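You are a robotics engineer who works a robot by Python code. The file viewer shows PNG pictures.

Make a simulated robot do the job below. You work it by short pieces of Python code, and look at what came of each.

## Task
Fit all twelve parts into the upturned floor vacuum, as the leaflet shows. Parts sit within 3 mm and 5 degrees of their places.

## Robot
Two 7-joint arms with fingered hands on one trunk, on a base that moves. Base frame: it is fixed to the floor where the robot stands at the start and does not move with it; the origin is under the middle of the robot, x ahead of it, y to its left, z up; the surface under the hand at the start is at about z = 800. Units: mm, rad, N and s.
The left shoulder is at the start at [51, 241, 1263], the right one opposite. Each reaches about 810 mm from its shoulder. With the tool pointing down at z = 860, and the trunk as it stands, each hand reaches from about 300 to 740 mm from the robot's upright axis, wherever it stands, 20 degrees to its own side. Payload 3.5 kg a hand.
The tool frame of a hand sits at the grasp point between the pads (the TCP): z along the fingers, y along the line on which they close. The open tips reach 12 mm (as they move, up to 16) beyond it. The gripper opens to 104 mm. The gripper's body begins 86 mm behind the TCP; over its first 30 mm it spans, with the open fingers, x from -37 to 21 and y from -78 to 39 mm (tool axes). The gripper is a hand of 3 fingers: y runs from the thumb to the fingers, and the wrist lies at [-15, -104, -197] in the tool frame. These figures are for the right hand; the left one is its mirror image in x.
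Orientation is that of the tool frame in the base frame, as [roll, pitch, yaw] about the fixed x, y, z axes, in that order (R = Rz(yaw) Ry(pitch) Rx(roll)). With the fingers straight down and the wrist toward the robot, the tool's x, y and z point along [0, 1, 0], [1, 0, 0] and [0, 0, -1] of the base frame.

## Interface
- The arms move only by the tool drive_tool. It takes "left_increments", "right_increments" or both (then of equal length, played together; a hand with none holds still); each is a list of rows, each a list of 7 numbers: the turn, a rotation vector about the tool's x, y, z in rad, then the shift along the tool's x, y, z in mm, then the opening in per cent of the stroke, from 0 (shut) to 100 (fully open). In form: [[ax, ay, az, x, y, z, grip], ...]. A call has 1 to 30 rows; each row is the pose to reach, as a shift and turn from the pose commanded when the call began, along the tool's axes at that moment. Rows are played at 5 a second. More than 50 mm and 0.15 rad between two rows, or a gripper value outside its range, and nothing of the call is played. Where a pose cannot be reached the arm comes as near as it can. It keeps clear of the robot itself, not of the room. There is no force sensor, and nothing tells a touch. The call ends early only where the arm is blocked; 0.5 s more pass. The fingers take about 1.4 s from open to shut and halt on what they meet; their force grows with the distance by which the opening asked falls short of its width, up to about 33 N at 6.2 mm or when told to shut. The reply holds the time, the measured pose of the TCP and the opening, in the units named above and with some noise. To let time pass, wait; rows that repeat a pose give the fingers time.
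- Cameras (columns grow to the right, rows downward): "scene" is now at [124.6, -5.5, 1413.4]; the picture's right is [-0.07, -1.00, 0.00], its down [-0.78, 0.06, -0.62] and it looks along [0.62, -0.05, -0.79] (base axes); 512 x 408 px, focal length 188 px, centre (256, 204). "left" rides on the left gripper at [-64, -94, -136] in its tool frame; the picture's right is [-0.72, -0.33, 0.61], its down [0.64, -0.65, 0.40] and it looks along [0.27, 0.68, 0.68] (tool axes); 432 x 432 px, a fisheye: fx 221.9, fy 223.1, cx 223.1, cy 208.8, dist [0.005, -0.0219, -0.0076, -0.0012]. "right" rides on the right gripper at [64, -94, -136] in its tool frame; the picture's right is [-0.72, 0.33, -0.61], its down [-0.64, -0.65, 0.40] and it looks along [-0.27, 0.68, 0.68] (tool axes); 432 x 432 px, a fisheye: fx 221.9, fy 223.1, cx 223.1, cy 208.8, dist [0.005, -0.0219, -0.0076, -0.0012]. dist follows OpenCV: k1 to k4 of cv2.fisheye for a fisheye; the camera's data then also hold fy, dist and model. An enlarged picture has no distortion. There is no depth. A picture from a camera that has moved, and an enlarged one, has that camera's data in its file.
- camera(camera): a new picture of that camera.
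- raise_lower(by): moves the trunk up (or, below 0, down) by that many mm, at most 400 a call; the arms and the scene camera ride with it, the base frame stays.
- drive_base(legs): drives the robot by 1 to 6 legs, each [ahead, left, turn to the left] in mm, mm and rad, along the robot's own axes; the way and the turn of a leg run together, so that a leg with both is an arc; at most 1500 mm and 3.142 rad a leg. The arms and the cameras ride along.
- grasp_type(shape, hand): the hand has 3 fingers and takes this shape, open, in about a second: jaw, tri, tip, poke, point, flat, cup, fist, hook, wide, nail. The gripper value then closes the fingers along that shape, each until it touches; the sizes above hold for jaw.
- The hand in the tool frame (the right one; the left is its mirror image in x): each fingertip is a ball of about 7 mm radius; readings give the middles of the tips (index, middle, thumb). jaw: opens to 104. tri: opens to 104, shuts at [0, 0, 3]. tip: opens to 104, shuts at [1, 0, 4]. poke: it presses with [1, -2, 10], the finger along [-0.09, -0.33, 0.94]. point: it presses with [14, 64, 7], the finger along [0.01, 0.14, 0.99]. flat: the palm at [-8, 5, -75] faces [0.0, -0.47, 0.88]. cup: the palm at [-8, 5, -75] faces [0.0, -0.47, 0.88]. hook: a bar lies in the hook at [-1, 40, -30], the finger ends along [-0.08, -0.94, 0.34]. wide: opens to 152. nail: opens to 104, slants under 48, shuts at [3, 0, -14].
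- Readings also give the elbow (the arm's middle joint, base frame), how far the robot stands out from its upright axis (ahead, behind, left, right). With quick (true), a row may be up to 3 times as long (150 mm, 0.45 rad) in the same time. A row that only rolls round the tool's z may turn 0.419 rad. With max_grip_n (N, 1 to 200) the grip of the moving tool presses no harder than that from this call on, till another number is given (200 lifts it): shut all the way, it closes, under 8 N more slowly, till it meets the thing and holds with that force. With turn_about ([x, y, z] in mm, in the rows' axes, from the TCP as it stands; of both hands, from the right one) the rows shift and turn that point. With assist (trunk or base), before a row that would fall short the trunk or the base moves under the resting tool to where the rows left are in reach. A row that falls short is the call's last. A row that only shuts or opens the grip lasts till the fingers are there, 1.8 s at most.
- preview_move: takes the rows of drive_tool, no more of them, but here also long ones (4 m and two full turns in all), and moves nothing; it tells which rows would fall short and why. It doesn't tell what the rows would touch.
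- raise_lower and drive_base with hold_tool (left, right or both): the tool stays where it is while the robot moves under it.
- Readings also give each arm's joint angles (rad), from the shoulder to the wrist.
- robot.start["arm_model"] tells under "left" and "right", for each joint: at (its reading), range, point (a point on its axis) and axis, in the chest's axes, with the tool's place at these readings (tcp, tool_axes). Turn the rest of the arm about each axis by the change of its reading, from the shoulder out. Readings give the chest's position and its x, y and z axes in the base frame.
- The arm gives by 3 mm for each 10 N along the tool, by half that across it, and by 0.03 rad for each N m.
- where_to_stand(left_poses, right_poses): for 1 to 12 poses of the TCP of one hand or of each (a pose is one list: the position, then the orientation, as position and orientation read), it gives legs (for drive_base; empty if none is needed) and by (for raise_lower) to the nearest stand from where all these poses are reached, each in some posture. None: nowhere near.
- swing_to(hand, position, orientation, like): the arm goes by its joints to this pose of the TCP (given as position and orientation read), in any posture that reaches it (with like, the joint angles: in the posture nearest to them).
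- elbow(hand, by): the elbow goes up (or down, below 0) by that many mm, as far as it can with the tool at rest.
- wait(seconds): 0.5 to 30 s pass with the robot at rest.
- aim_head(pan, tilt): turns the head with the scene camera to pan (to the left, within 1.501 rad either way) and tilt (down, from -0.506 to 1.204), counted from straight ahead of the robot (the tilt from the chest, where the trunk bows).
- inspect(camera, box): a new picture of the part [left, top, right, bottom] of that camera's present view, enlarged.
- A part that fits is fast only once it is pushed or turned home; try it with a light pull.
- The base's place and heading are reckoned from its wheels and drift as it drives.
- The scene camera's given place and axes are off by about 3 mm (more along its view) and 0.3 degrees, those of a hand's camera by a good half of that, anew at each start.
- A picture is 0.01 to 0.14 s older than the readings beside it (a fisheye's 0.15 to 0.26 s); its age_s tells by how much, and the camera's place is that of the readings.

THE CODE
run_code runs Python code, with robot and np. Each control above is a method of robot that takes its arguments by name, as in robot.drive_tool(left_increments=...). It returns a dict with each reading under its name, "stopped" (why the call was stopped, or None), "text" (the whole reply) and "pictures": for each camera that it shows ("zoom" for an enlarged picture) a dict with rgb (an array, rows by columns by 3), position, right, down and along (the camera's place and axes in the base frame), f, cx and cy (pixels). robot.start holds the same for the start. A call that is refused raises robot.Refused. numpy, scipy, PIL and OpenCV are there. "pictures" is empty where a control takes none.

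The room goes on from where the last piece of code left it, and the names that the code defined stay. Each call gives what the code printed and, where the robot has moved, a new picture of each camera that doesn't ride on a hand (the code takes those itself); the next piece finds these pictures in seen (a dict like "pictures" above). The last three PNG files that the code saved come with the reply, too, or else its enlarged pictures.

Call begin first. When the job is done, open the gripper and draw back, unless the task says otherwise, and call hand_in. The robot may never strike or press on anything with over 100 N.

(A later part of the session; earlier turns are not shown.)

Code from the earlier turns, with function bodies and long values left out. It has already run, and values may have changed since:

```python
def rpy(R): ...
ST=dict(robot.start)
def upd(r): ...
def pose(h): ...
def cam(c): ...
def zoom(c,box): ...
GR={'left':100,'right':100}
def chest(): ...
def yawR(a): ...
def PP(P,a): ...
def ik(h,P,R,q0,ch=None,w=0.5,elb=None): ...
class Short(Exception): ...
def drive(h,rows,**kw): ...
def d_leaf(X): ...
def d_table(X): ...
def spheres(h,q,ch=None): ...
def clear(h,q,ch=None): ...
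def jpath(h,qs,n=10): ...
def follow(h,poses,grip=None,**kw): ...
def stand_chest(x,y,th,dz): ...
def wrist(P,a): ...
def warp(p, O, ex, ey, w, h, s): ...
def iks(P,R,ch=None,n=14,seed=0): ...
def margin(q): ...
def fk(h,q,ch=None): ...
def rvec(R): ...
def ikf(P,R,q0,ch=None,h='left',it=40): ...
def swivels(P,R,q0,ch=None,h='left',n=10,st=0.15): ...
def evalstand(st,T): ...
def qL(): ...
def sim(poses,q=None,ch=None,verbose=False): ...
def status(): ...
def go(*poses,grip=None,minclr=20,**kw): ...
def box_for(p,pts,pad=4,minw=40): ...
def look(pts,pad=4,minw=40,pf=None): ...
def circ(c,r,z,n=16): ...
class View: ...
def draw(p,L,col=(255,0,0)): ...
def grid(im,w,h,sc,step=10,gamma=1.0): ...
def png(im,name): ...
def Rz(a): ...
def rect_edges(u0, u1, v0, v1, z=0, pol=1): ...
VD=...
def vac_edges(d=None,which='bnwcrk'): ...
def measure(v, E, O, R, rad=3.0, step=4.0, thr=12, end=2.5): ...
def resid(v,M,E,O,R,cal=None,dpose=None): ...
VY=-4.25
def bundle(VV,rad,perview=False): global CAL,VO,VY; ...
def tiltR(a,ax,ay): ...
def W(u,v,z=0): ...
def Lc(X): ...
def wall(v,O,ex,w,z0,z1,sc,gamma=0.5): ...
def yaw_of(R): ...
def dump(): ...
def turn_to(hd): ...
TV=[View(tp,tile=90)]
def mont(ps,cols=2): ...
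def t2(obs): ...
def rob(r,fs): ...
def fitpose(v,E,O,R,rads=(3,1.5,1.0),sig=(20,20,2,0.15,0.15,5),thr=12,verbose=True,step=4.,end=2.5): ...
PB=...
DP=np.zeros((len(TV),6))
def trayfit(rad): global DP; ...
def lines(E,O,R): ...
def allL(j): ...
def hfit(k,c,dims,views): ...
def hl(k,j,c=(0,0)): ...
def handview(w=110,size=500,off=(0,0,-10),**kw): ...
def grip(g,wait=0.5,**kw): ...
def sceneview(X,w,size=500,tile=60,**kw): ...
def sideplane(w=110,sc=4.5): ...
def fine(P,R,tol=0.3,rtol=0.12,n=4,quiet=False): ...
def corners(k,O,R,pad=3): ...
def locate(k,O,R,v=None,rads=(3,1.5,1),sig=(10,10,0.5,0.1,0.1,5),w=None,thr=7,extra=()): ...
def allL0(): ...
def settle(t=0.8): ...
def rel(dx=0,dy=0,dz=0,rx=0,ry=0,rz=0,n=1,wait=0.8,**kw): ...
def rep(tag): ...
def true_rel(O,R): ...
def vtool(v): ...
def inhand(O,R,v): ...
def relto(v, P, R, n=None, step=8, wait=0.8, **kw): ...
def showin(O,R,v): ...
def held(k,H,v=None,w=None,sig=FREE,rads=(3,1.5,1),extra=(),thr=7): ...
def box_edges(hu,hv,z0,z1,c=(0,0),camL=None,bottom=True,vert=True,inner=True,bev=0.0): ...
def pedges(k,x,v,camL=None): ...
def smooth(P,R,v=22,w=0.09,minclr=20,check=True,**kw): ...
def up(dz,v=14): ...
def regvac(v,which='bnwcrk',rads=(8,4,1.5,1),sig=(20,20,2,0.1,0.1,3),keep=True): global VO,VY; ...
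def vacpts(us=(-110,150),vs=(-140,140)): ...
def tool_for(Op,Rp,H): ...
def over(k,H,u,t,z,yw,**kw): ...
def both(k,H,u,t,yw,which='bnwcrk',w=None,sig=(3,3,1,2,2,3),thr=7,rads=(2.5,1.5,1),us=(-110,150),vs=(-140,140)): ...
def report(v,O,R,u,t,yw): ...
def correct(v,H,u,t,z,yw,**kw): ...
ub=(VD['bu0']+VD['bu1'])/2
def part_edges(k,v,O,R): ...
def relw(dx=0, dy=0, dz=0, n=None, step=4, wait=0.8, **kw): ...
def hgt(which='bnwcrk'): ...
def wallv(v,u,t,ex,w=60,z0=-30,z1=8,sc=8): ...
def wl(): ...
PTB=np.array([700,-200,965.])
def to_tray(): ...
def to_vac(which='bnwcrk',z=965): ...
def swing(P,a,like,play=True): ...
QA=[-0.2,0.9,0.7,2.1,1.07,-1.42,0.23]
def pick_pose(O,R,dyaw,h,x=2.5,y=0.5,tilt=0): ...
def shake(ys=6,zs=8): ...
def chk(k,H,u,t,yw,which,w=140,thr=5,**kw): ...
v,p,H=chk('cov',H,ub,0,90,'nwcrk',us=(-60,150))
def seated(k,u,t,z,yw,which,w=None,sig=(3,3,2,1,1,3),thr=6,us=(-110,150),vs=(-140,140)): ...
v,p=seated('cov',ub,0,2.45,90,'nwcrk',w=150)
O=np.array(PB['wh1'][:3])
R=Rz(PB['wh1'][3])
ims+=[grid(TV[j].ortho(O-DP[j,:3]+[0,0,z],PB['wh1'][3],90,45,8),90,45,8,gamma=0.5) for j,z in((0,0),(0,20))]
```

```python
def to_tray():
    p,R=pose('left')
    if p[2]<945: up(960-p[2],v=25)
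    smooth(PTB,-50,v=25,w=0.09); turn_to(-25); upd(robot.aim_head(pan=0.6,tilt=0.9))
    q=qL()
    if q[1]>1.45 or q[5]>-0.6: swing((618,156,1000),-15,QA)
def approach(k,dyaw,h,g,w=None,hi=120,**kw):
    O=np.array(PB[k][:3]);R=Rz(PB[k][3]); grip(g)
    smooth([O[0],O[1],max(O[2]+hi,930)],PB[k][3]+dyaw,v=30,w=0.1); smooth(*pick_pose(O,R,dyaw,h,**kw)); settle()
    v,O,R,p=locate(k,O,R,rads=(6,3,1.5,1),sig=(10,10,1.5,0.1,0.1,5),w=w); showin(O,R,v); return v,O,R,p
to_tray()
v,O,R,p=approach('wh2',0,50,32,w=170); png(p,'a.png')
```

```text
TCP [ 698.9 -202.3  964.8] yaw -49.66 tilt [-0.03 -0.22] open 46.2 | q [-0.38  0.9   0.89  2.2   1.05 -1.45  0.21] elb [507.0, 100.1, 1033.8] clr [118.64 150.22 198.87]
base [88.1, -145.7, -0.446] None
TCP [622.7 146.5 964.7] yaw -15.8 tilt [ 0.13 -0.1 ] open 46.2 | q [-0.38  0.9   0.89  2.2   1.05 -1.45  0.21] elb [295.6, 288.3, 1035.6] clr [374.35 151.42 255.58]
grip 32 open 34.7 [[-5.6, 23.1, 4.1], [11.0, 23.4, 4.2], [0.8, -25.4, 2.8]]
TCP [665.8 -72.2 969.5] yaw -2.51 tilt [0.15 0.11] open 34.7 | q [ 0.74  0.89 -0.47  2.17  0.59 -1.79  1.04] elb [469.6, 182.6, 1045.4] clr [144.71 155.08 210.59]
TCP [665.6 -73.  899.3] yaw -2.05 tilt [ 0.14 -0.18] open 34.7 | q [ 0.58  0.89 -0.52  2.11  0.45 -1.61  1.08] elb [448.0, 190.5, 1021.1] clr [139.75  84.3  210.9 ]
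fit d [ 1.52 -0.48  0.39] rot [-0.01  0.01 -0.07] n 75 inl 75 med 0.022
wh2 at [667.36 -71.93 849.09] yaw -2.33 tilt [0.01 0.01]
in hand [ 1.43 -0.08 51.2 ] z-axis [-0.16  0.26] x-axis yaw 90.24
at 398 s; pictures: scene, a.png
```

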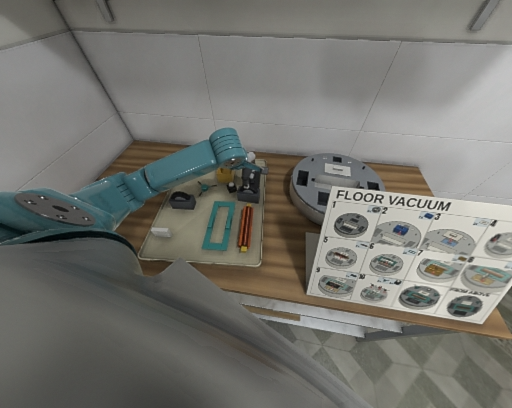

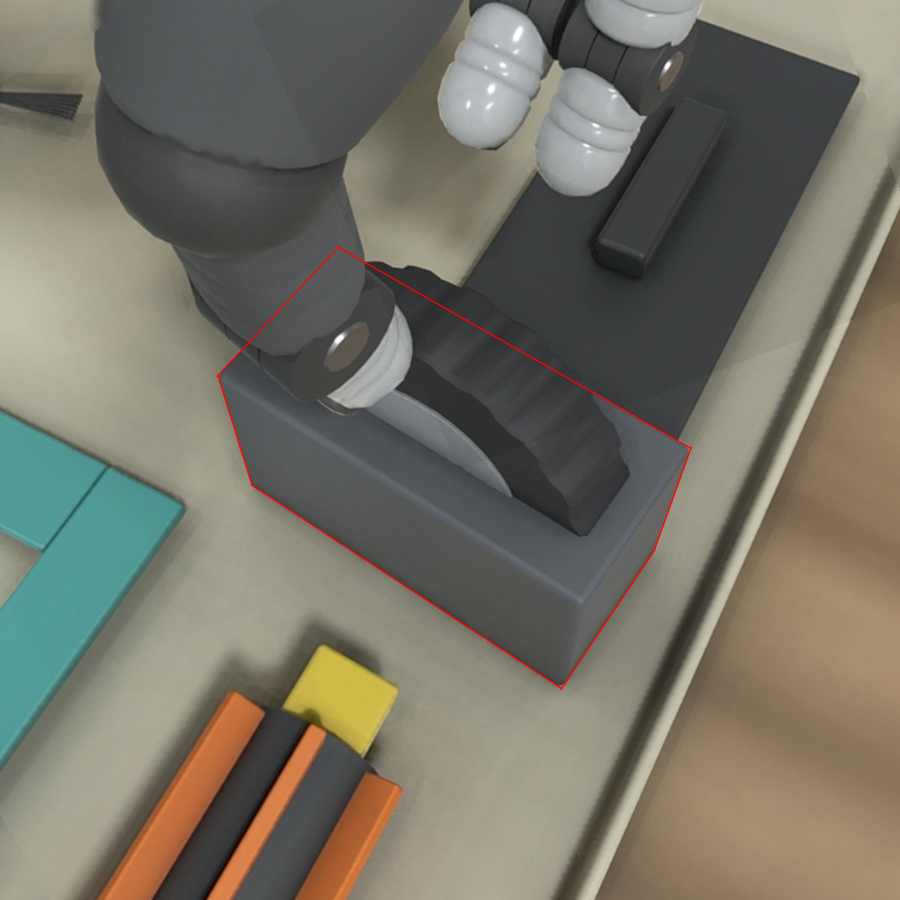

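```python
relto(v,*pick_pose(O,R,0,15,x=1.5,y=1.2,tilt=-2),step=6)
v,O,R,p=locate('wh2',O,R,sig=(3,3,2,0.3,0.3,3),w=130); H=showin(O,R,v)
grip(0,max_grip_n=20,wait=1)
rel(dz=-12,n=5)
v,O,R,p,H=held('wh2',H,w=130); png(p,'a.png')
shake(5,8)
v,O,R,p,H=held('wh2',H,w=130); png(p,'b.png')
```

```text
rel [-0.11 -1.75 36.25] [-1.75  0.17  0.25]
fit d [-1.22 -2.05 -0.65] rot [-0.15  0.05 -0.03] n 65 inl 64 med 0.028
wh2 at [666.14 -73.98 848.43] yaw -2.36 tilt [0.06 0.16]
in hand [ 1.85  2.72 14.26] z-axis [0.07 1.64] x-axis yaw 90.23
grip 0 open 11.9 [[-7.2, 10.7, 3.9], [9.9, 11.0, 2.6], [-1.5, -14.0, 2.8]]
fit d [-3.18 -0.75  0.04] rot [-0.72  0.68 -0.35] n 75 inl 73 med 0.02
wh2 at [664.53 -73.53 860.08] yaw -2.67 tilt [0.66 0.83]
in hand [ 0.99 -0.43 14.13] z-axis [0.81 2.3 ] x-axis yaw 90.59
11.9 [[-7.2, 10.7, 3.9], [9.5, 11.4, 3.1], [-0.7, -14.8, 2.0]]
fit d [-0.16 -0.51 -0.07] rot [-0.79  0.54  2.16] n 77 inl 75 med 0.019
wh2 at [664.28 -74.46 860.01] yaw -0.53 tilt [1.15 1.65]
in hand [ 0.47 -0.57 14.19] z-axis [1.65 2.76] x-axis yaw 88.44
10.9 [[-7.2, 10.7, 3.9], [11.3, 11.1, 4.6], [-1.7, -14.9, 1.8]]
at 411 s; pictures: scene, a.png, b.png
```

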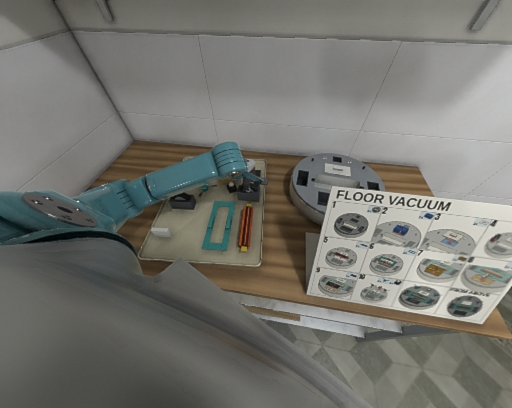

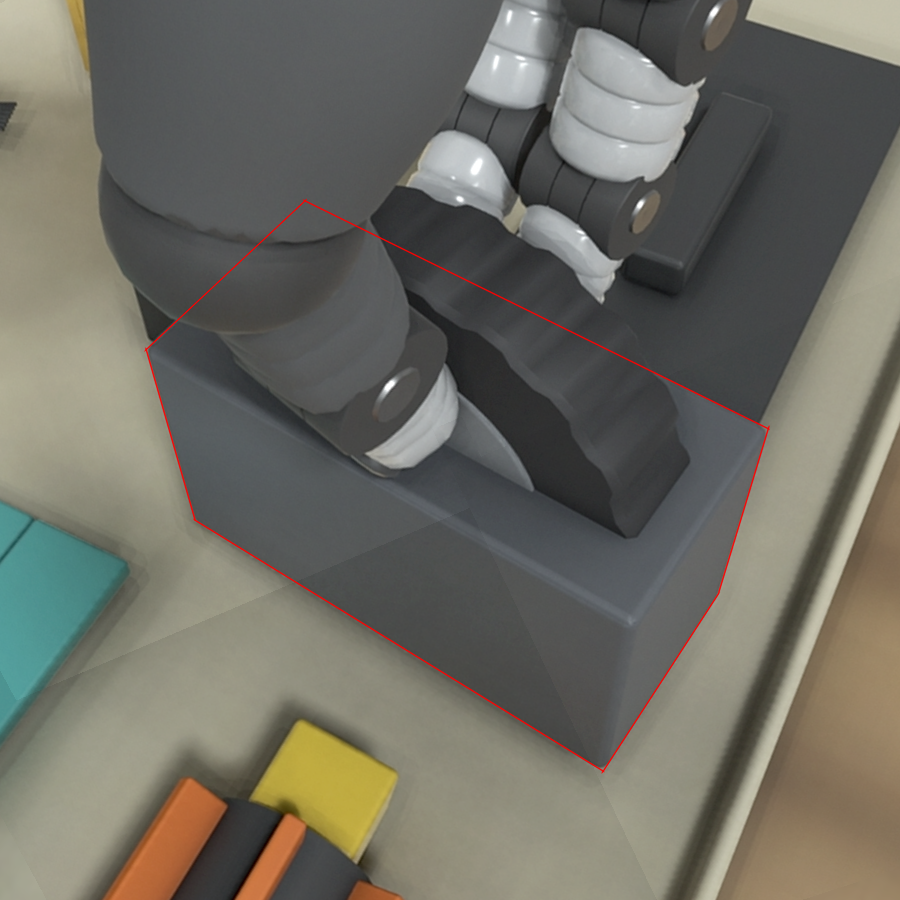

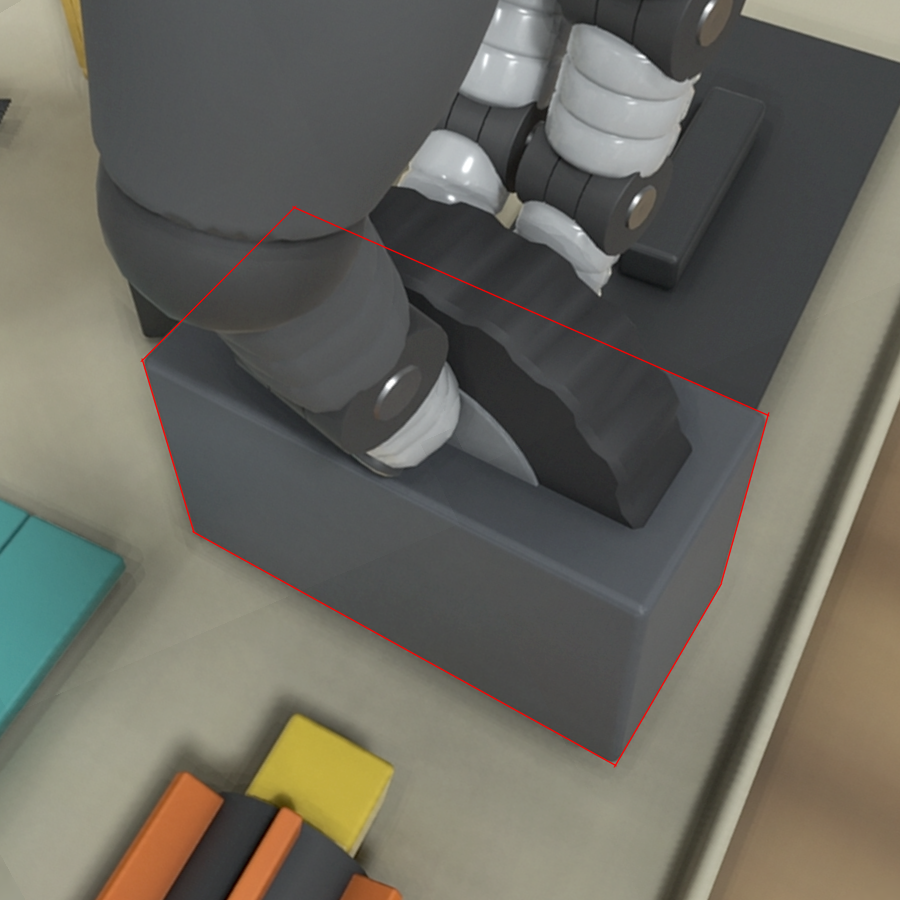

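```python
up(105)
v=to_vac(which='nwcrk',z=980)
v,O,R,p,H=held('wh2',H,w=130)
wv=(VD['wv0']+VD['wv1'])/2
over('wh2',H,0,-wv,85,-90); over('wh2',H,0,-wv,50,-90,v=10); settle()
v,p,H,e=both('wh2',H,0,-wv,-90,which='nwcrk',w=140,vs=(-140,60)); png(p,'a.png')
correct(v,H,0,-wv,45.5,-90)
v,p,H,e=both('wh2',H,0,-wv,-90,which='nwcrk',w=130,vs=(-140,60)); png(p,'b.png')
```

```text
TCP [663.1 -73.7 979.1] yaw -2.11 tilt [ 1.69 -0.12] open 10.6 | q [ 0.75  0.88 -0.45  2.2   0.57 -1.82  1.04] elb [469.6, 180.2, 1044.1] clr [143.26 163.69 213.4 ]
TCP [618.  155.5 981.1] yaw -15.34 tilt [0.18 0.31] open 10.7 | q [-0.38  0.9   0.94  2.2   1.08 -1.49  0.2 ] elb [297.7, 290.7, 1038.6] clr [378.08 166.02 258.98]
base [85.7, -150.4, -1.038] None
TCP [ 699.7 -192.5  980.2] yaw -49.09 tilt [0.19 0.04] open 10.6 | q [-0.38  0.9   0.94  2.2   1.08 -1.49  0.2 ] elb [512.9, 98.3, 1038.5] clr [128.95 165.96 196.86]
fit d [-0.97  1.7   0.1 ] rot [ 0.09 -0.09 -0.04] n 305 inl 288 med 0.062
vac [ 725.44 -371.54  874.08] -5.44
fit d [ 0.35  0.29 -0.16] rot [-0.19  0.41 -1.38] n 76 inl 74 med 0.024
wh2 at [ 701.29 -191.26  966.21] yaw -48.96 tilt [ 3.21 -0.99]
in hand [ 0.92 -0.56 14.36] z-axis [2.02 2.92] x-axis yaw 89.85
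10.6 [[-7.2, 10.7, 3.9], [11.3, 11.1, 4.6], [-1.1, -15.4, 3.1]]
TCP [ 713.2 -489.5  972.8] yaw -95.54 tilt [ 1.54 -3.17] open 11.2 | q [ 1.04  0.81 -0.48  1.29  1.26 -1.31 -0.51] elb [603.1, -144.8, 1080.5] clr [105.07 155.97 150.84]
TCP [ 713.4 -488.7  937.6] yaw -95.93 tilt [ 1.8  -2.64] open 10.2 | q [ 0.98  0.79 -0.48  1.27  1.25 -1.25 -0.55] elb [599.4, -141.4, 1068.7] clr [101.33 121.15 151.4 ]
fit d [ 0.   -3.35  0.54] rot [0.05 0.04 0.04] n 198 inl 195 med 0.036
vac [ 725.44 -374.89  874.53] -5.4
fit d [ 0.74  0.38 -0.66] rot [1.72 2.85 2.33] n 78 inl 64 med 0.061
wh2 at [ 716.   -488.16  923.75] yaw -93.36 tilt [ 2.84 -2.12]
in hand [ 1.59 -1.04 15.02] z-axis [5.07 4.27] x-axis yaw 87.63
10.2 [[-3.3, 10.8, 3.5], [10.3, 11.5, 4.1], [0.0, -14.4, 2.8]]
>>> part offset (u,v) and top height [ 1.23  5.29 49.31] rot [1.86 2.95 2.09]
rel [-2.11  4.55  4.07] [-1.91  2.87  2.15]
fit d [ 0.47 -0.16 -0.65] rot [0.01 0.   0.03] n 185 inl 185 med 0.032
vac [ 725.91 -375.06  873.33] -5.37
fit d [0.16 0.25 0.31] rot [0.09 0.67 0.02] n 65 inl 54 med 0.096
wh2 at [ 714.24 -493.18  919.57] yaw -95.14 tilt [0.91 0.19]
in hand [ 1.74 -1.29 14.7 ] z-axis [5.74 4.26] x-axis yaw 87.61
10.2 [[-3.3, 10.8, 3.5], [10.3, 11.5, 4.1], [0.0, -14.4, 2.8]]
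>>> part offset (u,v) and top height [-0.57  0.21 46.26] rot [-0.28  0.88  0.22]
at 430 s; pictures: scene, a.png, b.png
```

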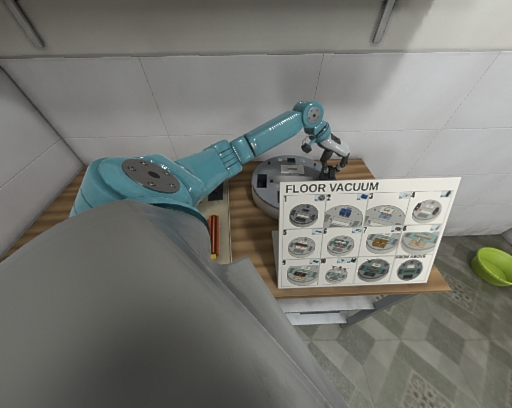

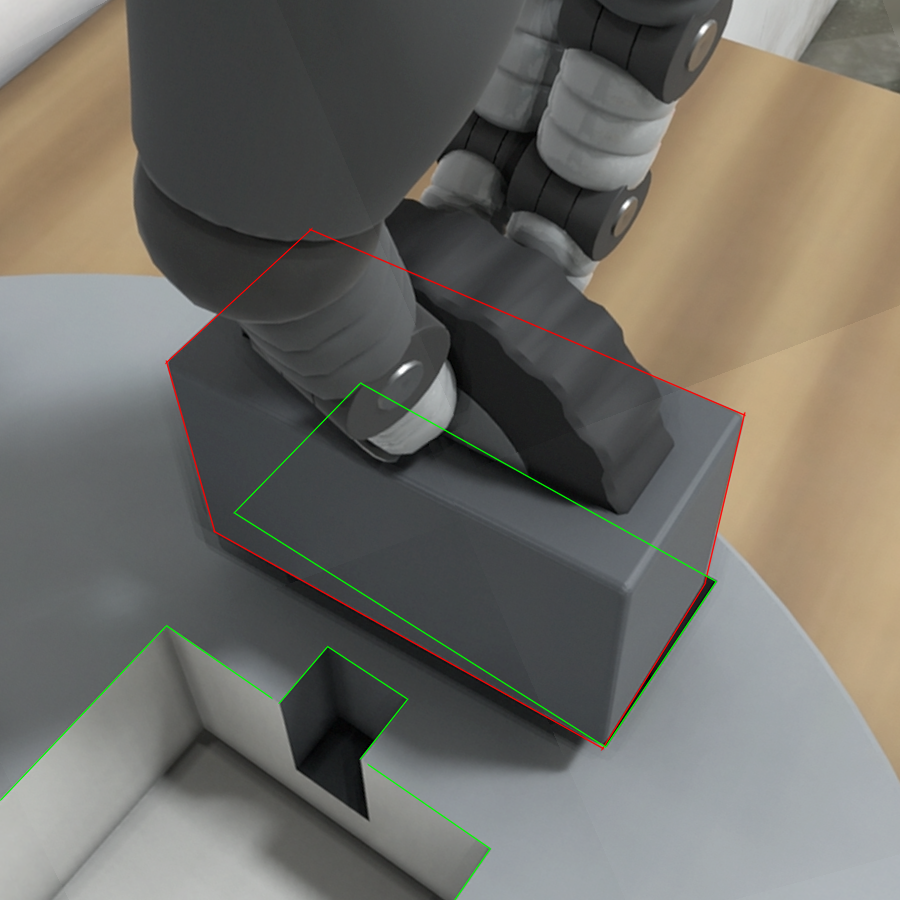

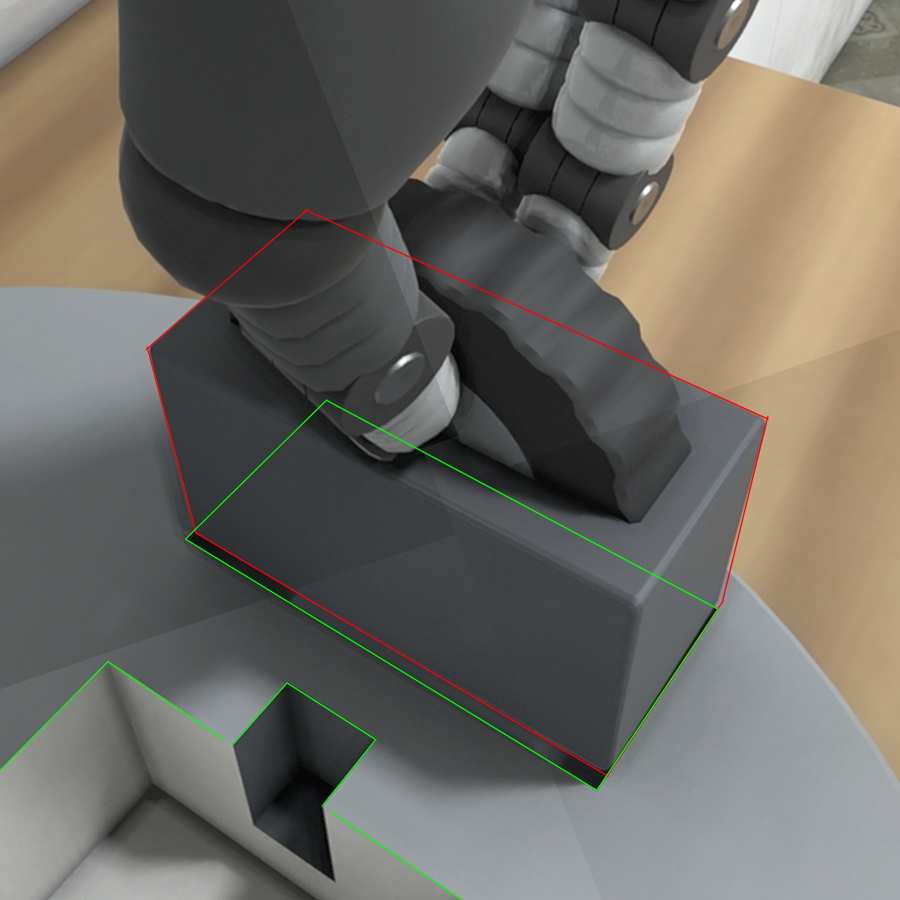

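```python
correct(v,H,0,-wv,49,-90)
v,p,H,e=both('wh2',H,0,-wv,-90,which='nwcrk',w=130,vs=(-140,60),rads=(1.0,0.7,0.6)); png(p,'b.png')
```

```text
rel [ 0.58  0.47 -2.62] [0.3  0.85 0.32]
fit d [-0.22  0.73 -1.41] rot [-0.01  0.02 -0.08] n 191 inl 189 med 0.037
vac [ 725.69 -374.33  872.58] -5.45
fit d [-0.05 -0.42 -0.58] rot [ 0.22 -1.15 -2.62] n 73 inl 71 med 0.032
wh2 at [ 715.5  -493.77  920.65] yaw -98.33 tilt [-1.28 -0.49]
in hand [ 1.7  -0.91 15.3 ] z-axis [4.61 4.62] x-axis yaw 90.25
10.1 [[-6.8, 10.0, 4.1], [10.7, 12.2, 3.6], [2.0, -15.5, 2.8]]
>>> part offset (u,v) and top height [ 1.18 -0.97 48.06] rot [ 0.65 -1.24 -2.89]
at 431 s; pictures: scene, b.png
```

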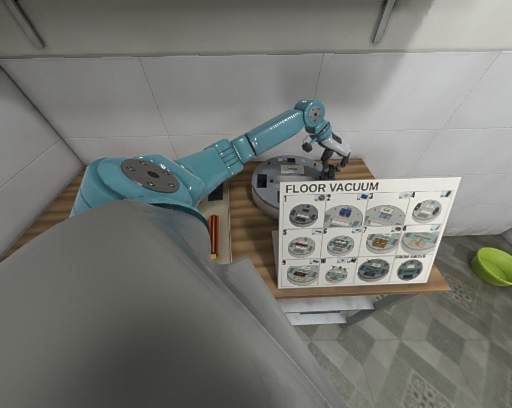

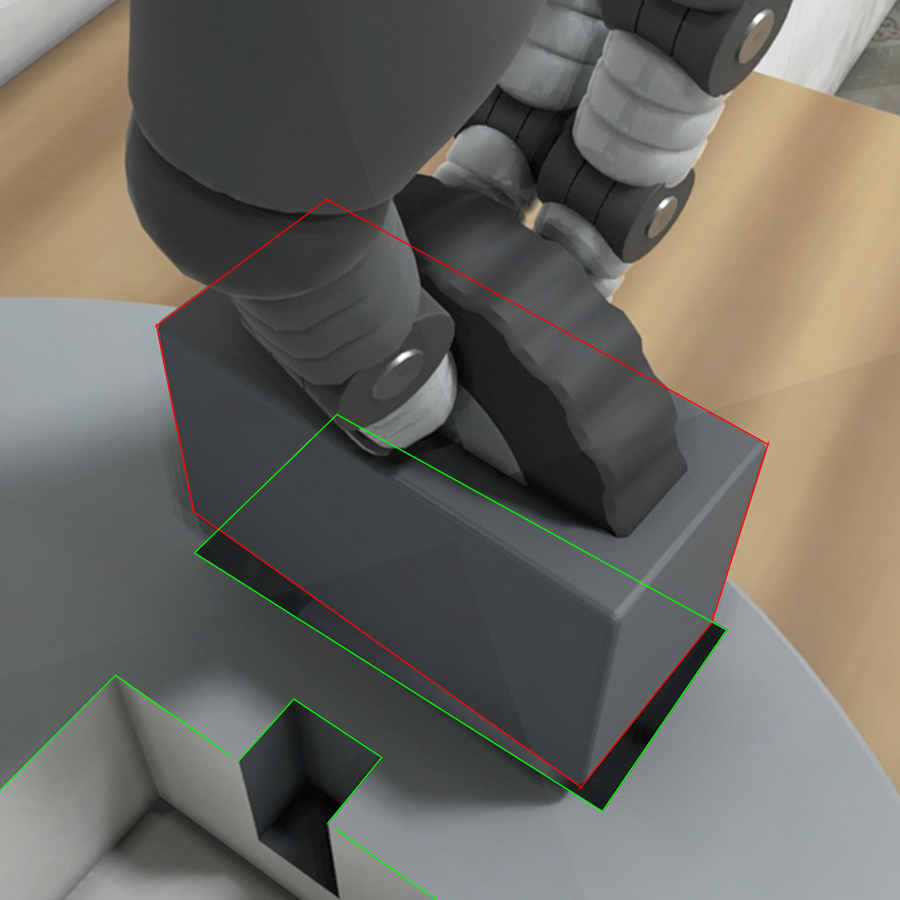

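```python
def quick(k,H,tile=150):
    v=View(); p,Rt=vtool(v); O,R=p+Rt@H[0],Rt@H[1]; v.add(corners(k,O,R),tile)
    O,R=fitpose(v,part_edges(k,v,O,R),O,R,rads=(3,1.5,1),sig=(3,3,1,3,3,4),thr=7,step=3,verbose=False)
    H=inhand(O,R,v); print(ST['t'],H[0],np.degrees(H[1][:2,2]),round(yaw_of(H[1]),2),ST['left_opening'],ST['left_fingertips']); return H
for i in range(5): settle(0.8); H=quick('wh2',H)
grip(0,max_grip_n=10)
for i in range(6): settle(0.8); H=quick('wh2',H)
```

```text
432.3 [ 2.38 -1.06 15.33] [4.6  5.03] 94.31 10.0 [[-5.1, 10.1, 4.0], [11.0, 11.8, 4.7], [1.1, -14.5, 3.0]]
433.1 [ 2.04 -1.07 15.25] [4.42 4.72] 93.08 10.2 [[-6.2, 10.9, 4.1], [11.0, 11.8, 4.7], [0.2, -15.5, 3.3]]
433.9 [ 1.44 -0.84 15.39] [4.07 4.77] 89.85 10.2 [[-6.2, 10.9, 4.1], [11.0, 11.8, 4.7], [0.2, -14.9, 2.0]]
434.7 [ 1.48 -0.82 15.45] [4.08 4.77] 89.83 10.2 [[-6.2, 10.9, 4.1], [11.0, 11.8, 4.7], [0.2, -14.9, 2.0]]
435.5 [ 1.48 -0.82 15.44] [4.08 4.79] 89.84 10.2 [[-6.2, 10.9, 4.1], [11.0, 11.8, 4.7], [0.2, -14.9, 2.0]]
grip 0 open 12.3 [[-5.9, 10.7, 3.7], [11.0, 10.7, 2.9], [-1.1, -16.0, 3.5]]
437.4 [ 1.12 -1.04 15.63] [4.66 3.8 ] 88.03 10.7 [[-5.9, 10.7, 3.7], [10.8, 10.5, 4.0], [-1.1, -16.0, 3.5]]
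438.2 [ 1.14 -1.03 15.67] [4.68 3.81] 88.03 10.7 [[-5.9, 10.7, 3.7], [10.8, 10.5, 4.0], [-1.1, -16.0, 3.5]]
439.0 [ 1.18 -1.1  15.75] [4.73 4.09] 89.39 11.5 [[-7.4, 11.1, 4.7], [10.8, 10.5, 4.0], [-0.2, -15.4, 2.5]]
439.8 [ 1.18 -1.26 15.65] [4.79 4.35] 90.2 11.5 [[-7.4, 11.1, 4.7], [10.8, 10.5, 4.0], [-0.2, -15.4, 2.5]]
440.6 [ 1.17 -1.27 15.62] [4.79 4.35] 90.22 11.5 [[-7.4, 11.1, 4.7], [10.8, 10.5, 4.0], [-0.2, -15.4, 2.5]]
441.4 [ 1.17 -1.28 15.61] [4.79 4.35] 90.22 11.5 [[-7.4, 11.1, 4.7], [10.8, 10.5, 4.0], [-0.2, -15.4, 2.5]]
at 441 s; pictures: scene, 1326_zoom.png, 1329_zoom.png, 1332_zoom.png
```

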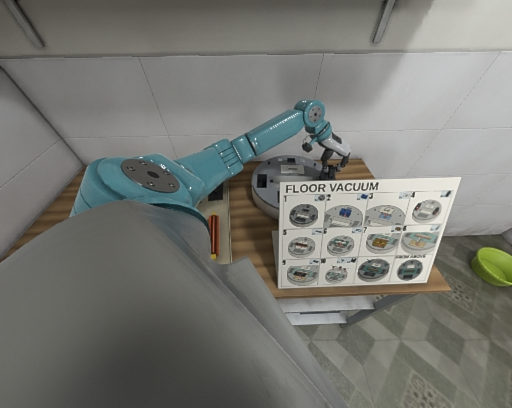

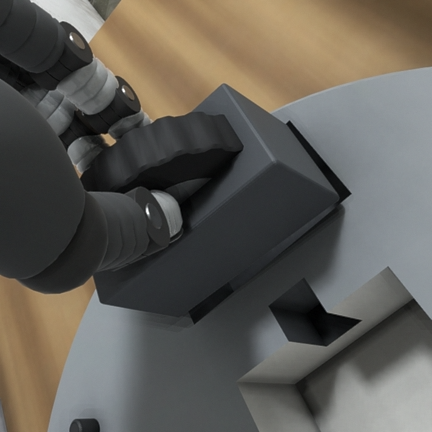

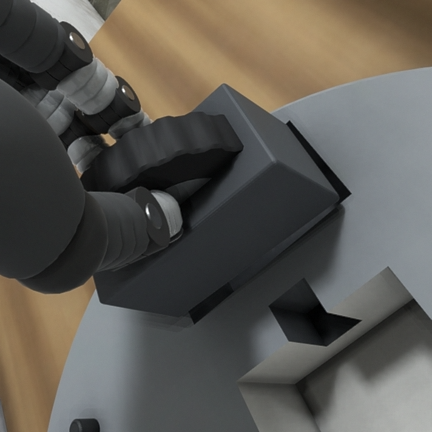

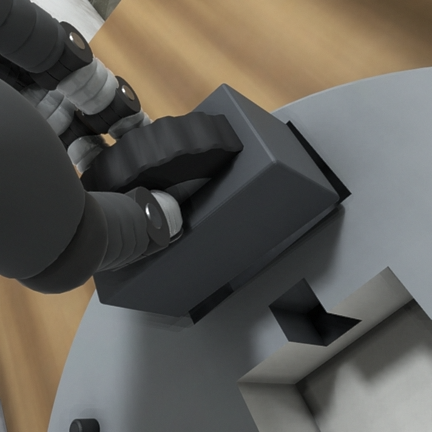

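```python
def enter(v,H,u,t,z,yw,step=2.5,wait=0.6):
    # first line up at the present height, then go straight down to top height z
    Ov,Rv=v.vac; p,Rt=vtool(v); O=p+Rt@H[0]; z0=(Rv.T@(O-Ov))[2]; rows=[]
    n=int(np.ceil((z0-z)/step))
    for zz in [z0,z0]+list(np.linspace(z0,z,n+1)[1:]):
        P,R=tool_for(Ov+Rv@[u,t,zz],Rv@Rz(yw),H); rows.append(list(rvec(Rt.T@R))+list(Rt.T@(P-p))+[GR['left']])
    print('enter',np.array(rows[0][3:6]),np.degrees(rows[0][:3]))
    drive('left',rows); settle(wait)
def expect_in(k,H,which,w=130,vs=(-140,140),us=(-110,150)):
    v=View(); p,Rt=vtool(v); O,R=p+Rt@H[0],Rt@H[1]; v.add(corners(k,O,R),90); v.add(vacpts(us,vs),150)
    Ov,Rv=regvac(v,which,rads=(4,1.5,1)); print('if unslipped: part at',Rv.T@(O-Ov),ST['left_opening'],ST['left_fingertips'])
    return v,v.persp(O+R@[0,0,-PB[k][6]/3],w,900,lines=[(lines(part_edges(k,v,O,R),O,R),(255,0,0)),(lines(vac_edges(),Ov,Rv),(0,255,0))],gamma=0.7)
v,p,H,e=both('wh2',H,0,-wv,-90,which='nwcrk',w=130,vs=(-140,60),rads=(1.5,0.8,0.6)); png(p,'a.png')
enter(v,H,0,-wv,39,-90)
v,p=expect_in('wh2',H,'nwcrk',vs=(-140,60)); png(p,'b.png')
```

```text
fit d [ 0.12 -0.01 -1.4 ] rot [-0.01  0.01  0.  ] n 188 inl 187 med 0.036
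vac [ 725.81 -374.34  872.59] -5.45
fit d [-0.03 -0.01  0.1 ] rot [-0.06 -0.07  0.04] n 72 inl 69 med 0.037
wh2 at [ 715.15 -493.36  920.38] yaw -98.28 tilt [-1.14 -0.19]
in hand [ 1.15 -1.25 15.51] z-axis [4.71 4.3 ] x-axis yaw 90.18
11.5 [[-7.4, 11.1, 4.7], [10.8, 10.5, 4.0], [-0.2, -15.4, 2.5]]
>>> part offset (u,v) and top height [ 0.68 -0.6  47.77] rot [ 0.33 -1.13 -2.84]
enter [-0.39 -0.53 -0.13] [-0.09 -0.91 -2.93]
fit d [ 0.17  0.75 -0.61] rot [ 0.    0.05 -0.14] n 197 inl 189 med 0.025
vac [ 725.98 -373.59  873.38] -5.59
if unslipped: part at [  -0.07 -119.55   40.93] 9.9 [[-6.4, 10.7, 4.7], [10.8, 12.1, 4.8], [0.0, -15.2, 3.0]]
at 443 s; pictures: scene, a.png, b.png
```

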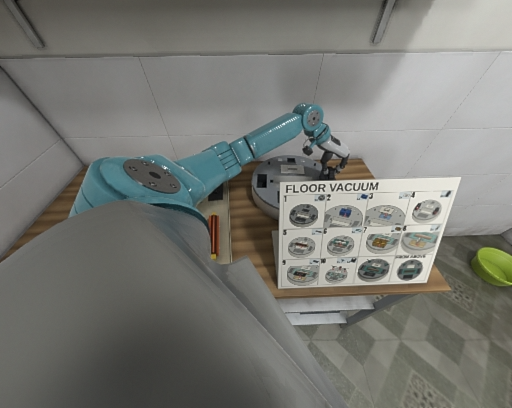

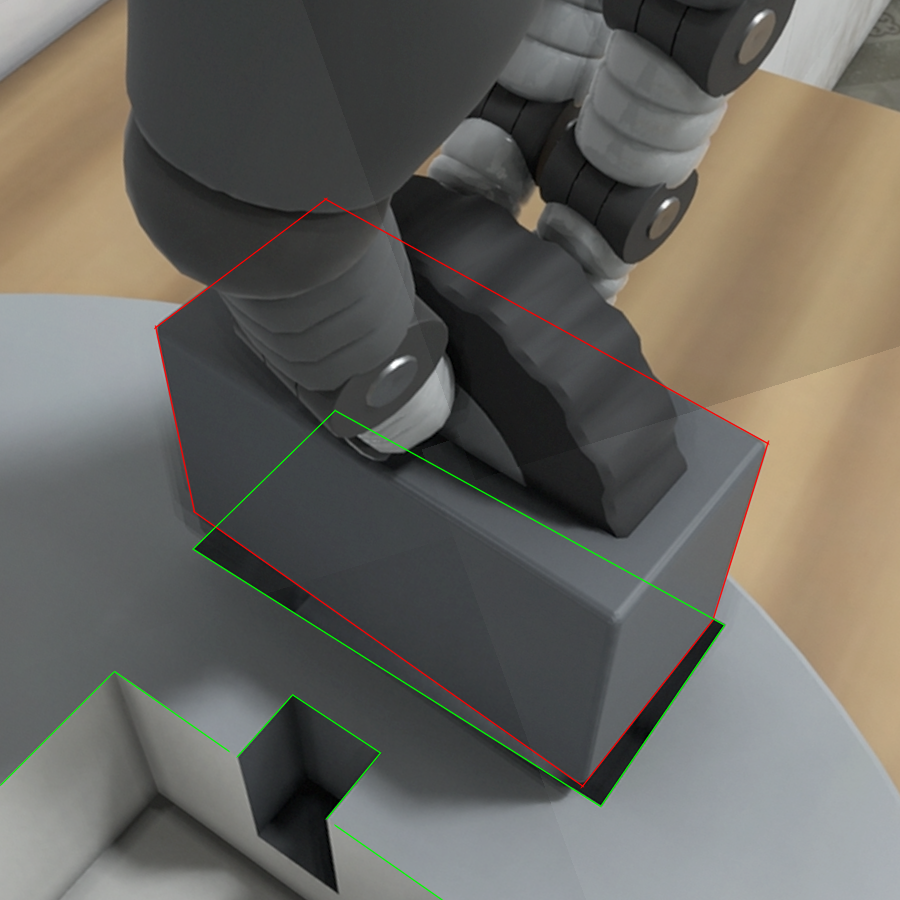

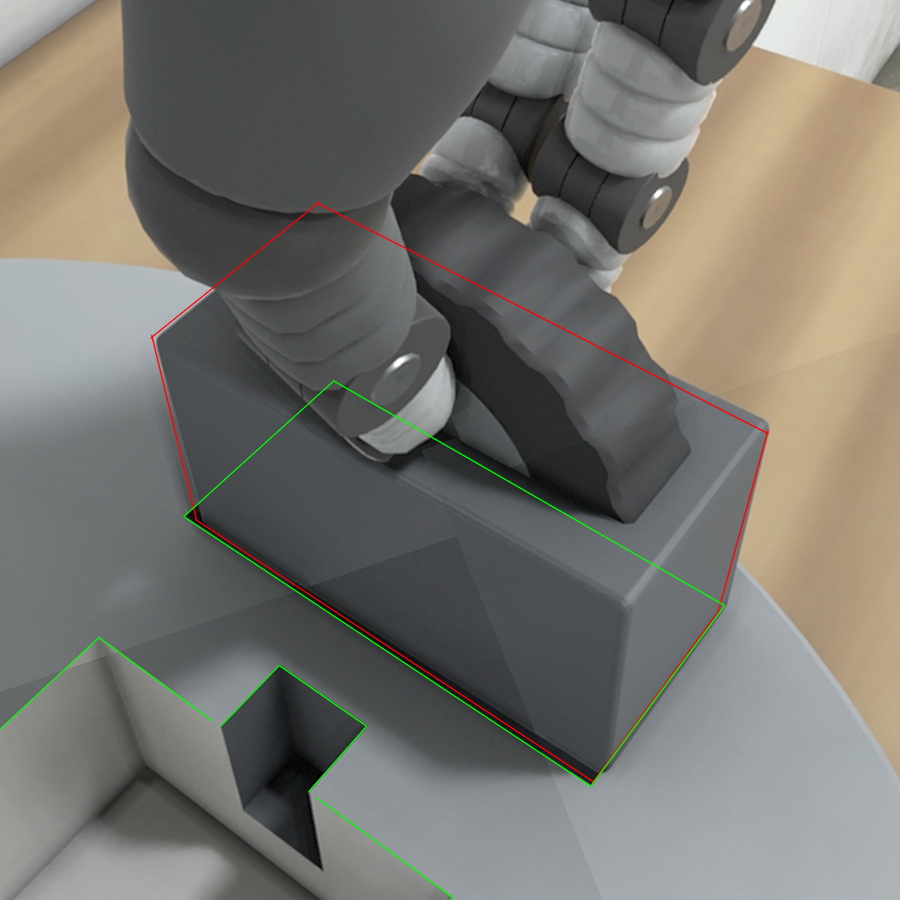

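```python
H0=H
v,O,R,p,H=held('wh2',H,v=v,w=130,rads=(2,1,0.7),sig=(3,3,2,3,3,3),extra=[(lines(vac_edges(),*v.vac),(0,255,0))]); report(v,O,R,0,-wv,-90); png(p,'a.png')
def bottom(v,O,R,k,u,t):
    Ov,Rv=v.vac; x=PB[k]; print('bottom corners',[ (Rv.T@(O+R@[a*x[4],b*x[5],-x[6]]-Ov)-[u,t,0]).round(1).tolist() for a in(-1,1) for b in(-1,1)])
bottom(v,O,R,'wh2',0,-wv)
png(v.persp(v.vac[0]+v.vac[1]@[-39,-wv,0],50,700,gamma=0.6),'b.png')
```

```text
fit d [-0.09 -0.19 -0.  ] rot [ 1.74  1.36 -0.78] n 67 inl 56 med 0.052
wh2 at [ 714.22 -492.76  914.31] yaw -96.2 tilt [ 1.22 -1.36]
in hand [ 1.08 -1.06 15.52] z-axis [6.21 5.9 ] x-axis yaw 91.1
9.9 [[-6.4, 10.7, 4.7], [10.8, 12.1, 4.8], [0.0, -15.2, 3.0]]
>>> part offset (u,v) and top height [-0.13 -0.85 40.93] rot [ 1.23  1.3  -0.6 ]
bottom corners [[-40.0, 18.7, -1.3], [38.2, 17.9, -3.0], [-40.4, -17.7, -2.0], [37.8, -18.5, -3.8]]
at 443 s; pictures: a.png, b.png
```

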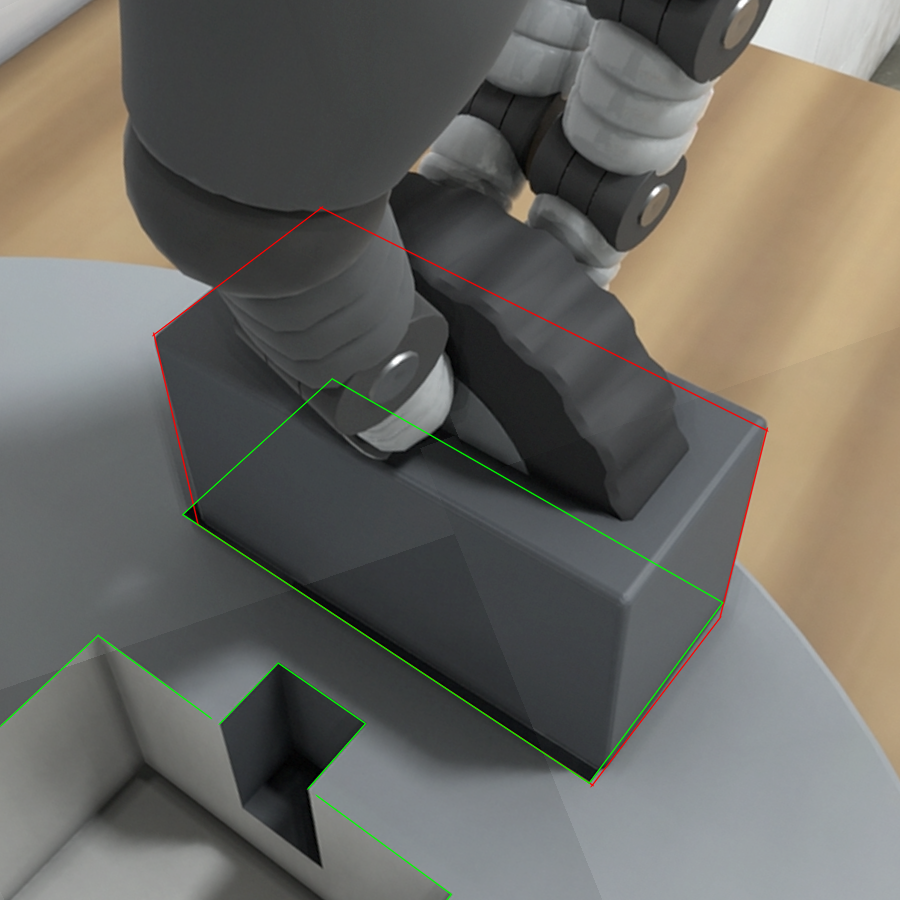

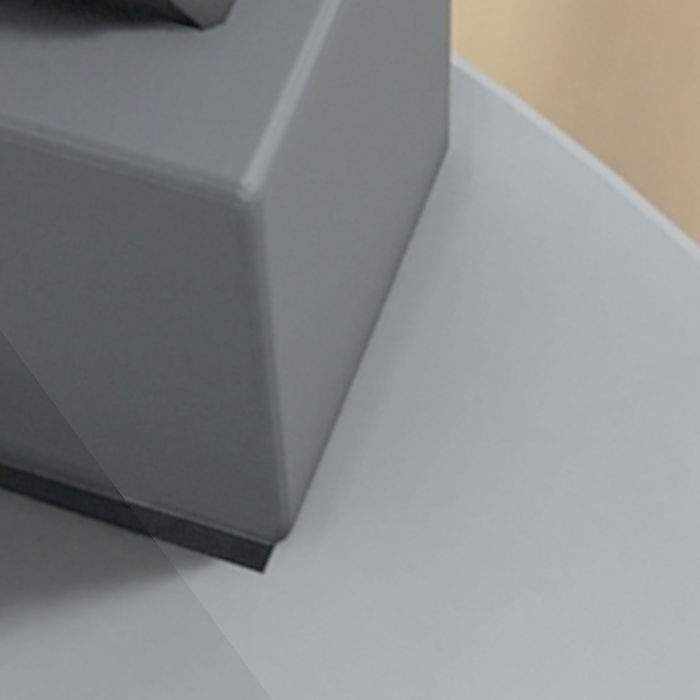

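```python
relw(dz=9,step=3); H=H0
v,p,H,e=both('wh2',H,0,-wv,-90,which='nwcrk',w=130,vs=(-140,60),rads=(2,0.8,0.6)); png(p,'a.png')
correct(v,H,0.3,-wv+0.2,45,-90)
v=View(); p_,Rt=vtool(v); v.add(corners('wh2',p_+Rt@H[0],Rt@H[1]),90); v.add(vacpts(vs=(-140,60)),150); regvac(v,'nwcrk',rads=(3,1.5,1))
v,O,R,p,H=held('wh2',H,v=v,w=130,rads=(0.8,0.6),sig=(3,3,1,3,3,3),extra=[(lines(vac_edges(),*v.vac),(0,255,0))]); report(v,O,R,0,-wv,-90); bottom(v,O,R,'wh2',0,-wv); png(p,'b.png')
png(v.persp(v.vac[0]+v.vac[1]@[-10,-wv+10,0],100,900,gamma=0.6),'c.png')
```

```text
fit d [-0.69 -0.58  0.8 ] rot [0.07 0.09 0.14] n 199 inl 197 med 0.035
vac [ 725.28 -374.17  874.78] -5.44
fit d [-0.2  -0.54 -0.13] rot [-0.76  0.81  0.71] n 77 inl 77 med 0.041
wh2 at [ 712.73 -493.92  921.99] yaw -94.61 tilt [0.81 0.83]
in hand [ 0.99 -0.71 15.67] z-axis [5.44 3.46] x-axis yaw 89.4
9.9 [[-6.4, 10.7, 4.7], [10.9, 10.7, 4.1], [-1.3, -15.1, 2.9]]
>>> part offset (u,v) and top height [-1.22 -1.45 47.33] rot [-0.96  0.64  0.82]
rel [ 1.16 -1.61  2.34] [0.89 0.57 0.95]
fit d [ 0.36 -1.04 -0.03] rot [-0.02  0.02 -0.02] n 187 inl 184 med 0.027
vac [ 725.64 -375.21  873.96] -5.46
fit d [-0.11  0.   -0.06] rot [-0.28 -0.16  0.23] n 62 inl 62 med 0.045
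wh2 at [ 715.12 -492.89  919.6 ] yaw -95.24 tilt [-0.22  0.56]
in hand [ 0.88 -0.7  15.71] z-axis [5.25 3.2 ] x-axis yaw 89.14
9.9 [[-6.4, 10.7, 4.7], [10.9, 10.7, 4.1], [-1.3, -15.1, 2.9]]
>>> part offset (u,v) and top height [ 0.71  0.74 45.61] rot [-0.52 -0.29  0.23]
bottom corners [[-38.3, 18.4, 1.8], [40.0, 18.7, 2.2], [-38.1, -18.0, 2.1], [40.1, -17.7, 2.5]]
at 447 s; pictures: scene, a.png, b.png, c.png
```

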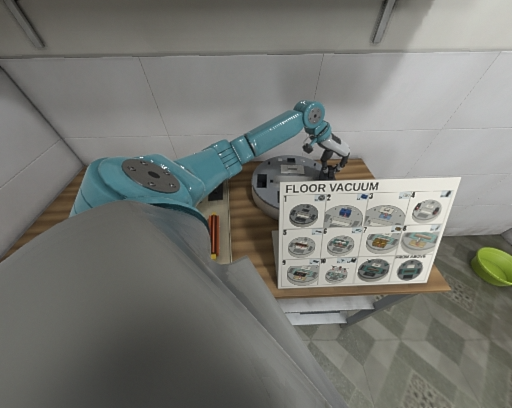

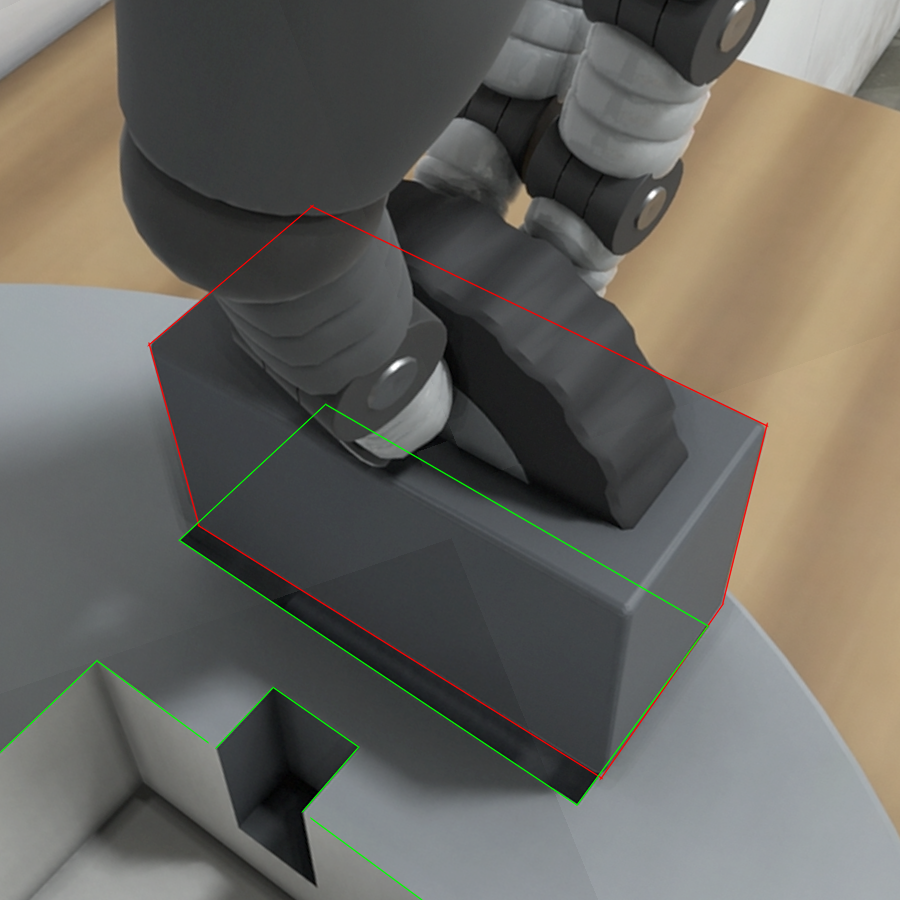

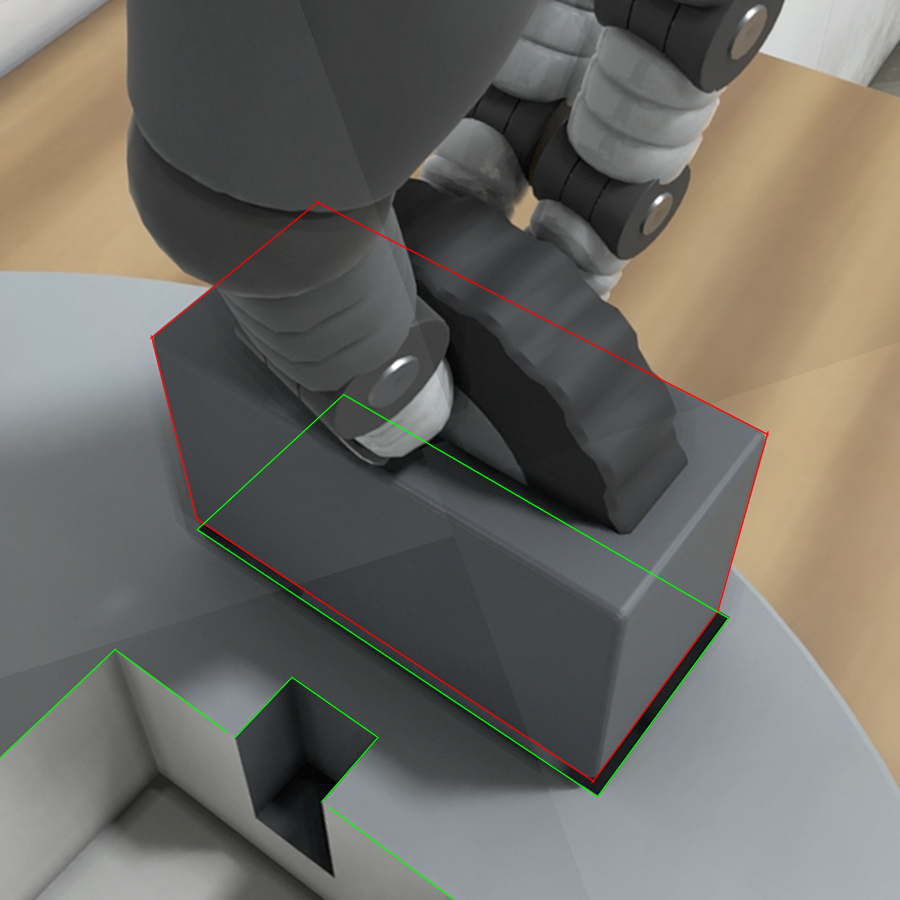

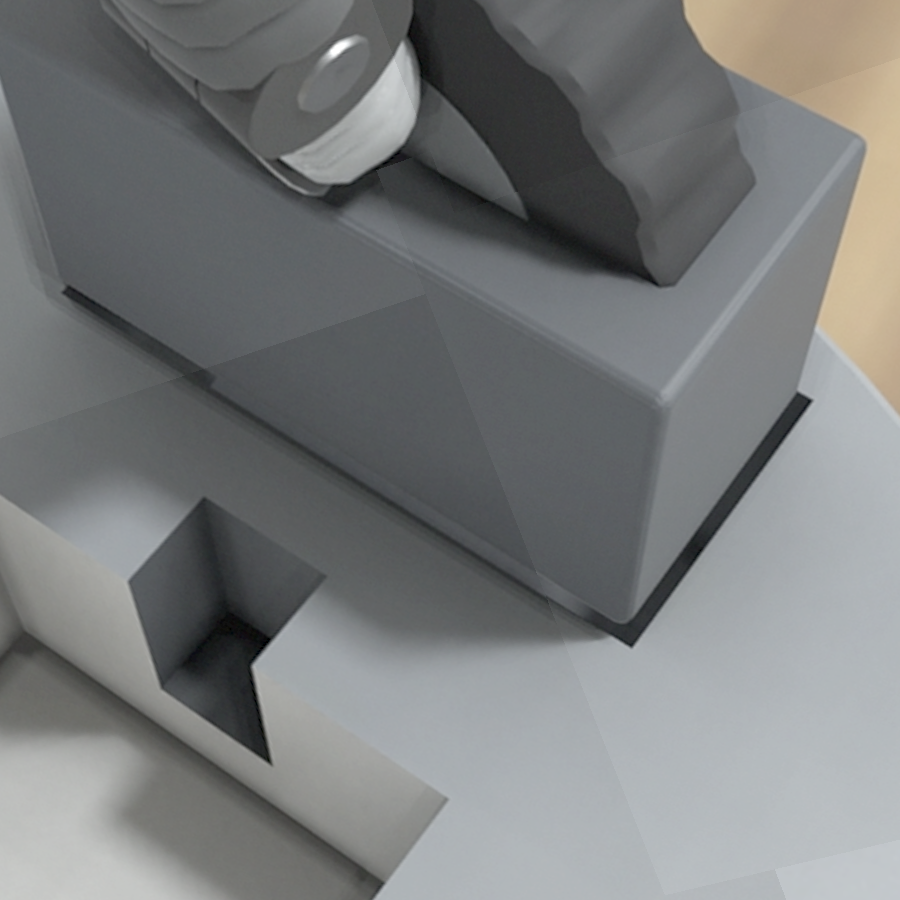

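```python
def wiggle(dx,dy,z1,z2,amp=0.7,n=12,yaw=0.0,wait=0.6):
    # shift by (dx,dy), drop z1, then circle while dropping on to z2
    Rt=pose('left')[1]; M=Rt.T@Rz(VY); rows=[[0,0,0]+list(M@[dx,dy,0])+[GR['left']],[0,0,0]+list(M@[dx,dy,-z1/2])+[GR['left']],[0,0,0]+list(M@[dx,dy,-z1])+[GR['left']]]
    for i in range(n):
        th=i*2*np.pi/6; rows.append(list(M@[0,0,np.radians(yaw)*np.sin(th*1.5)])+list(M@[dx+amp*np.cos(th),dy+amp*np.sin(th),-(z1+(z2-z1)*(i+1)/n)])+[GR['left']])
    rows.append([0,0,0]+list(M@[dx,dy,-z2])+[GR['left']]); drive('left',rows); settle(wait)
wiggle(-0.6,-0.2,2.0,5.5,amp=0.6)
v,p=expect_in('wh2',H,'nwcrk',vs=(-140,60)); png(p,'b.png')
```

```text
fit d [-0.72  1.24  0.15] rot [0.03 0.04 0.04] n 187 inl 183 med 0.029
vac [ 724.92 -373.97  874.13] -5.42
if unslipped: part at [  -0.18 -118.53   40.21] 9.9 [[-6.0, 11.8, 3.5], [11.1, 12.0, 4.0], [-1.3, -15.1, 2.9]]
at 450 s; pictures: scene, b.png
```

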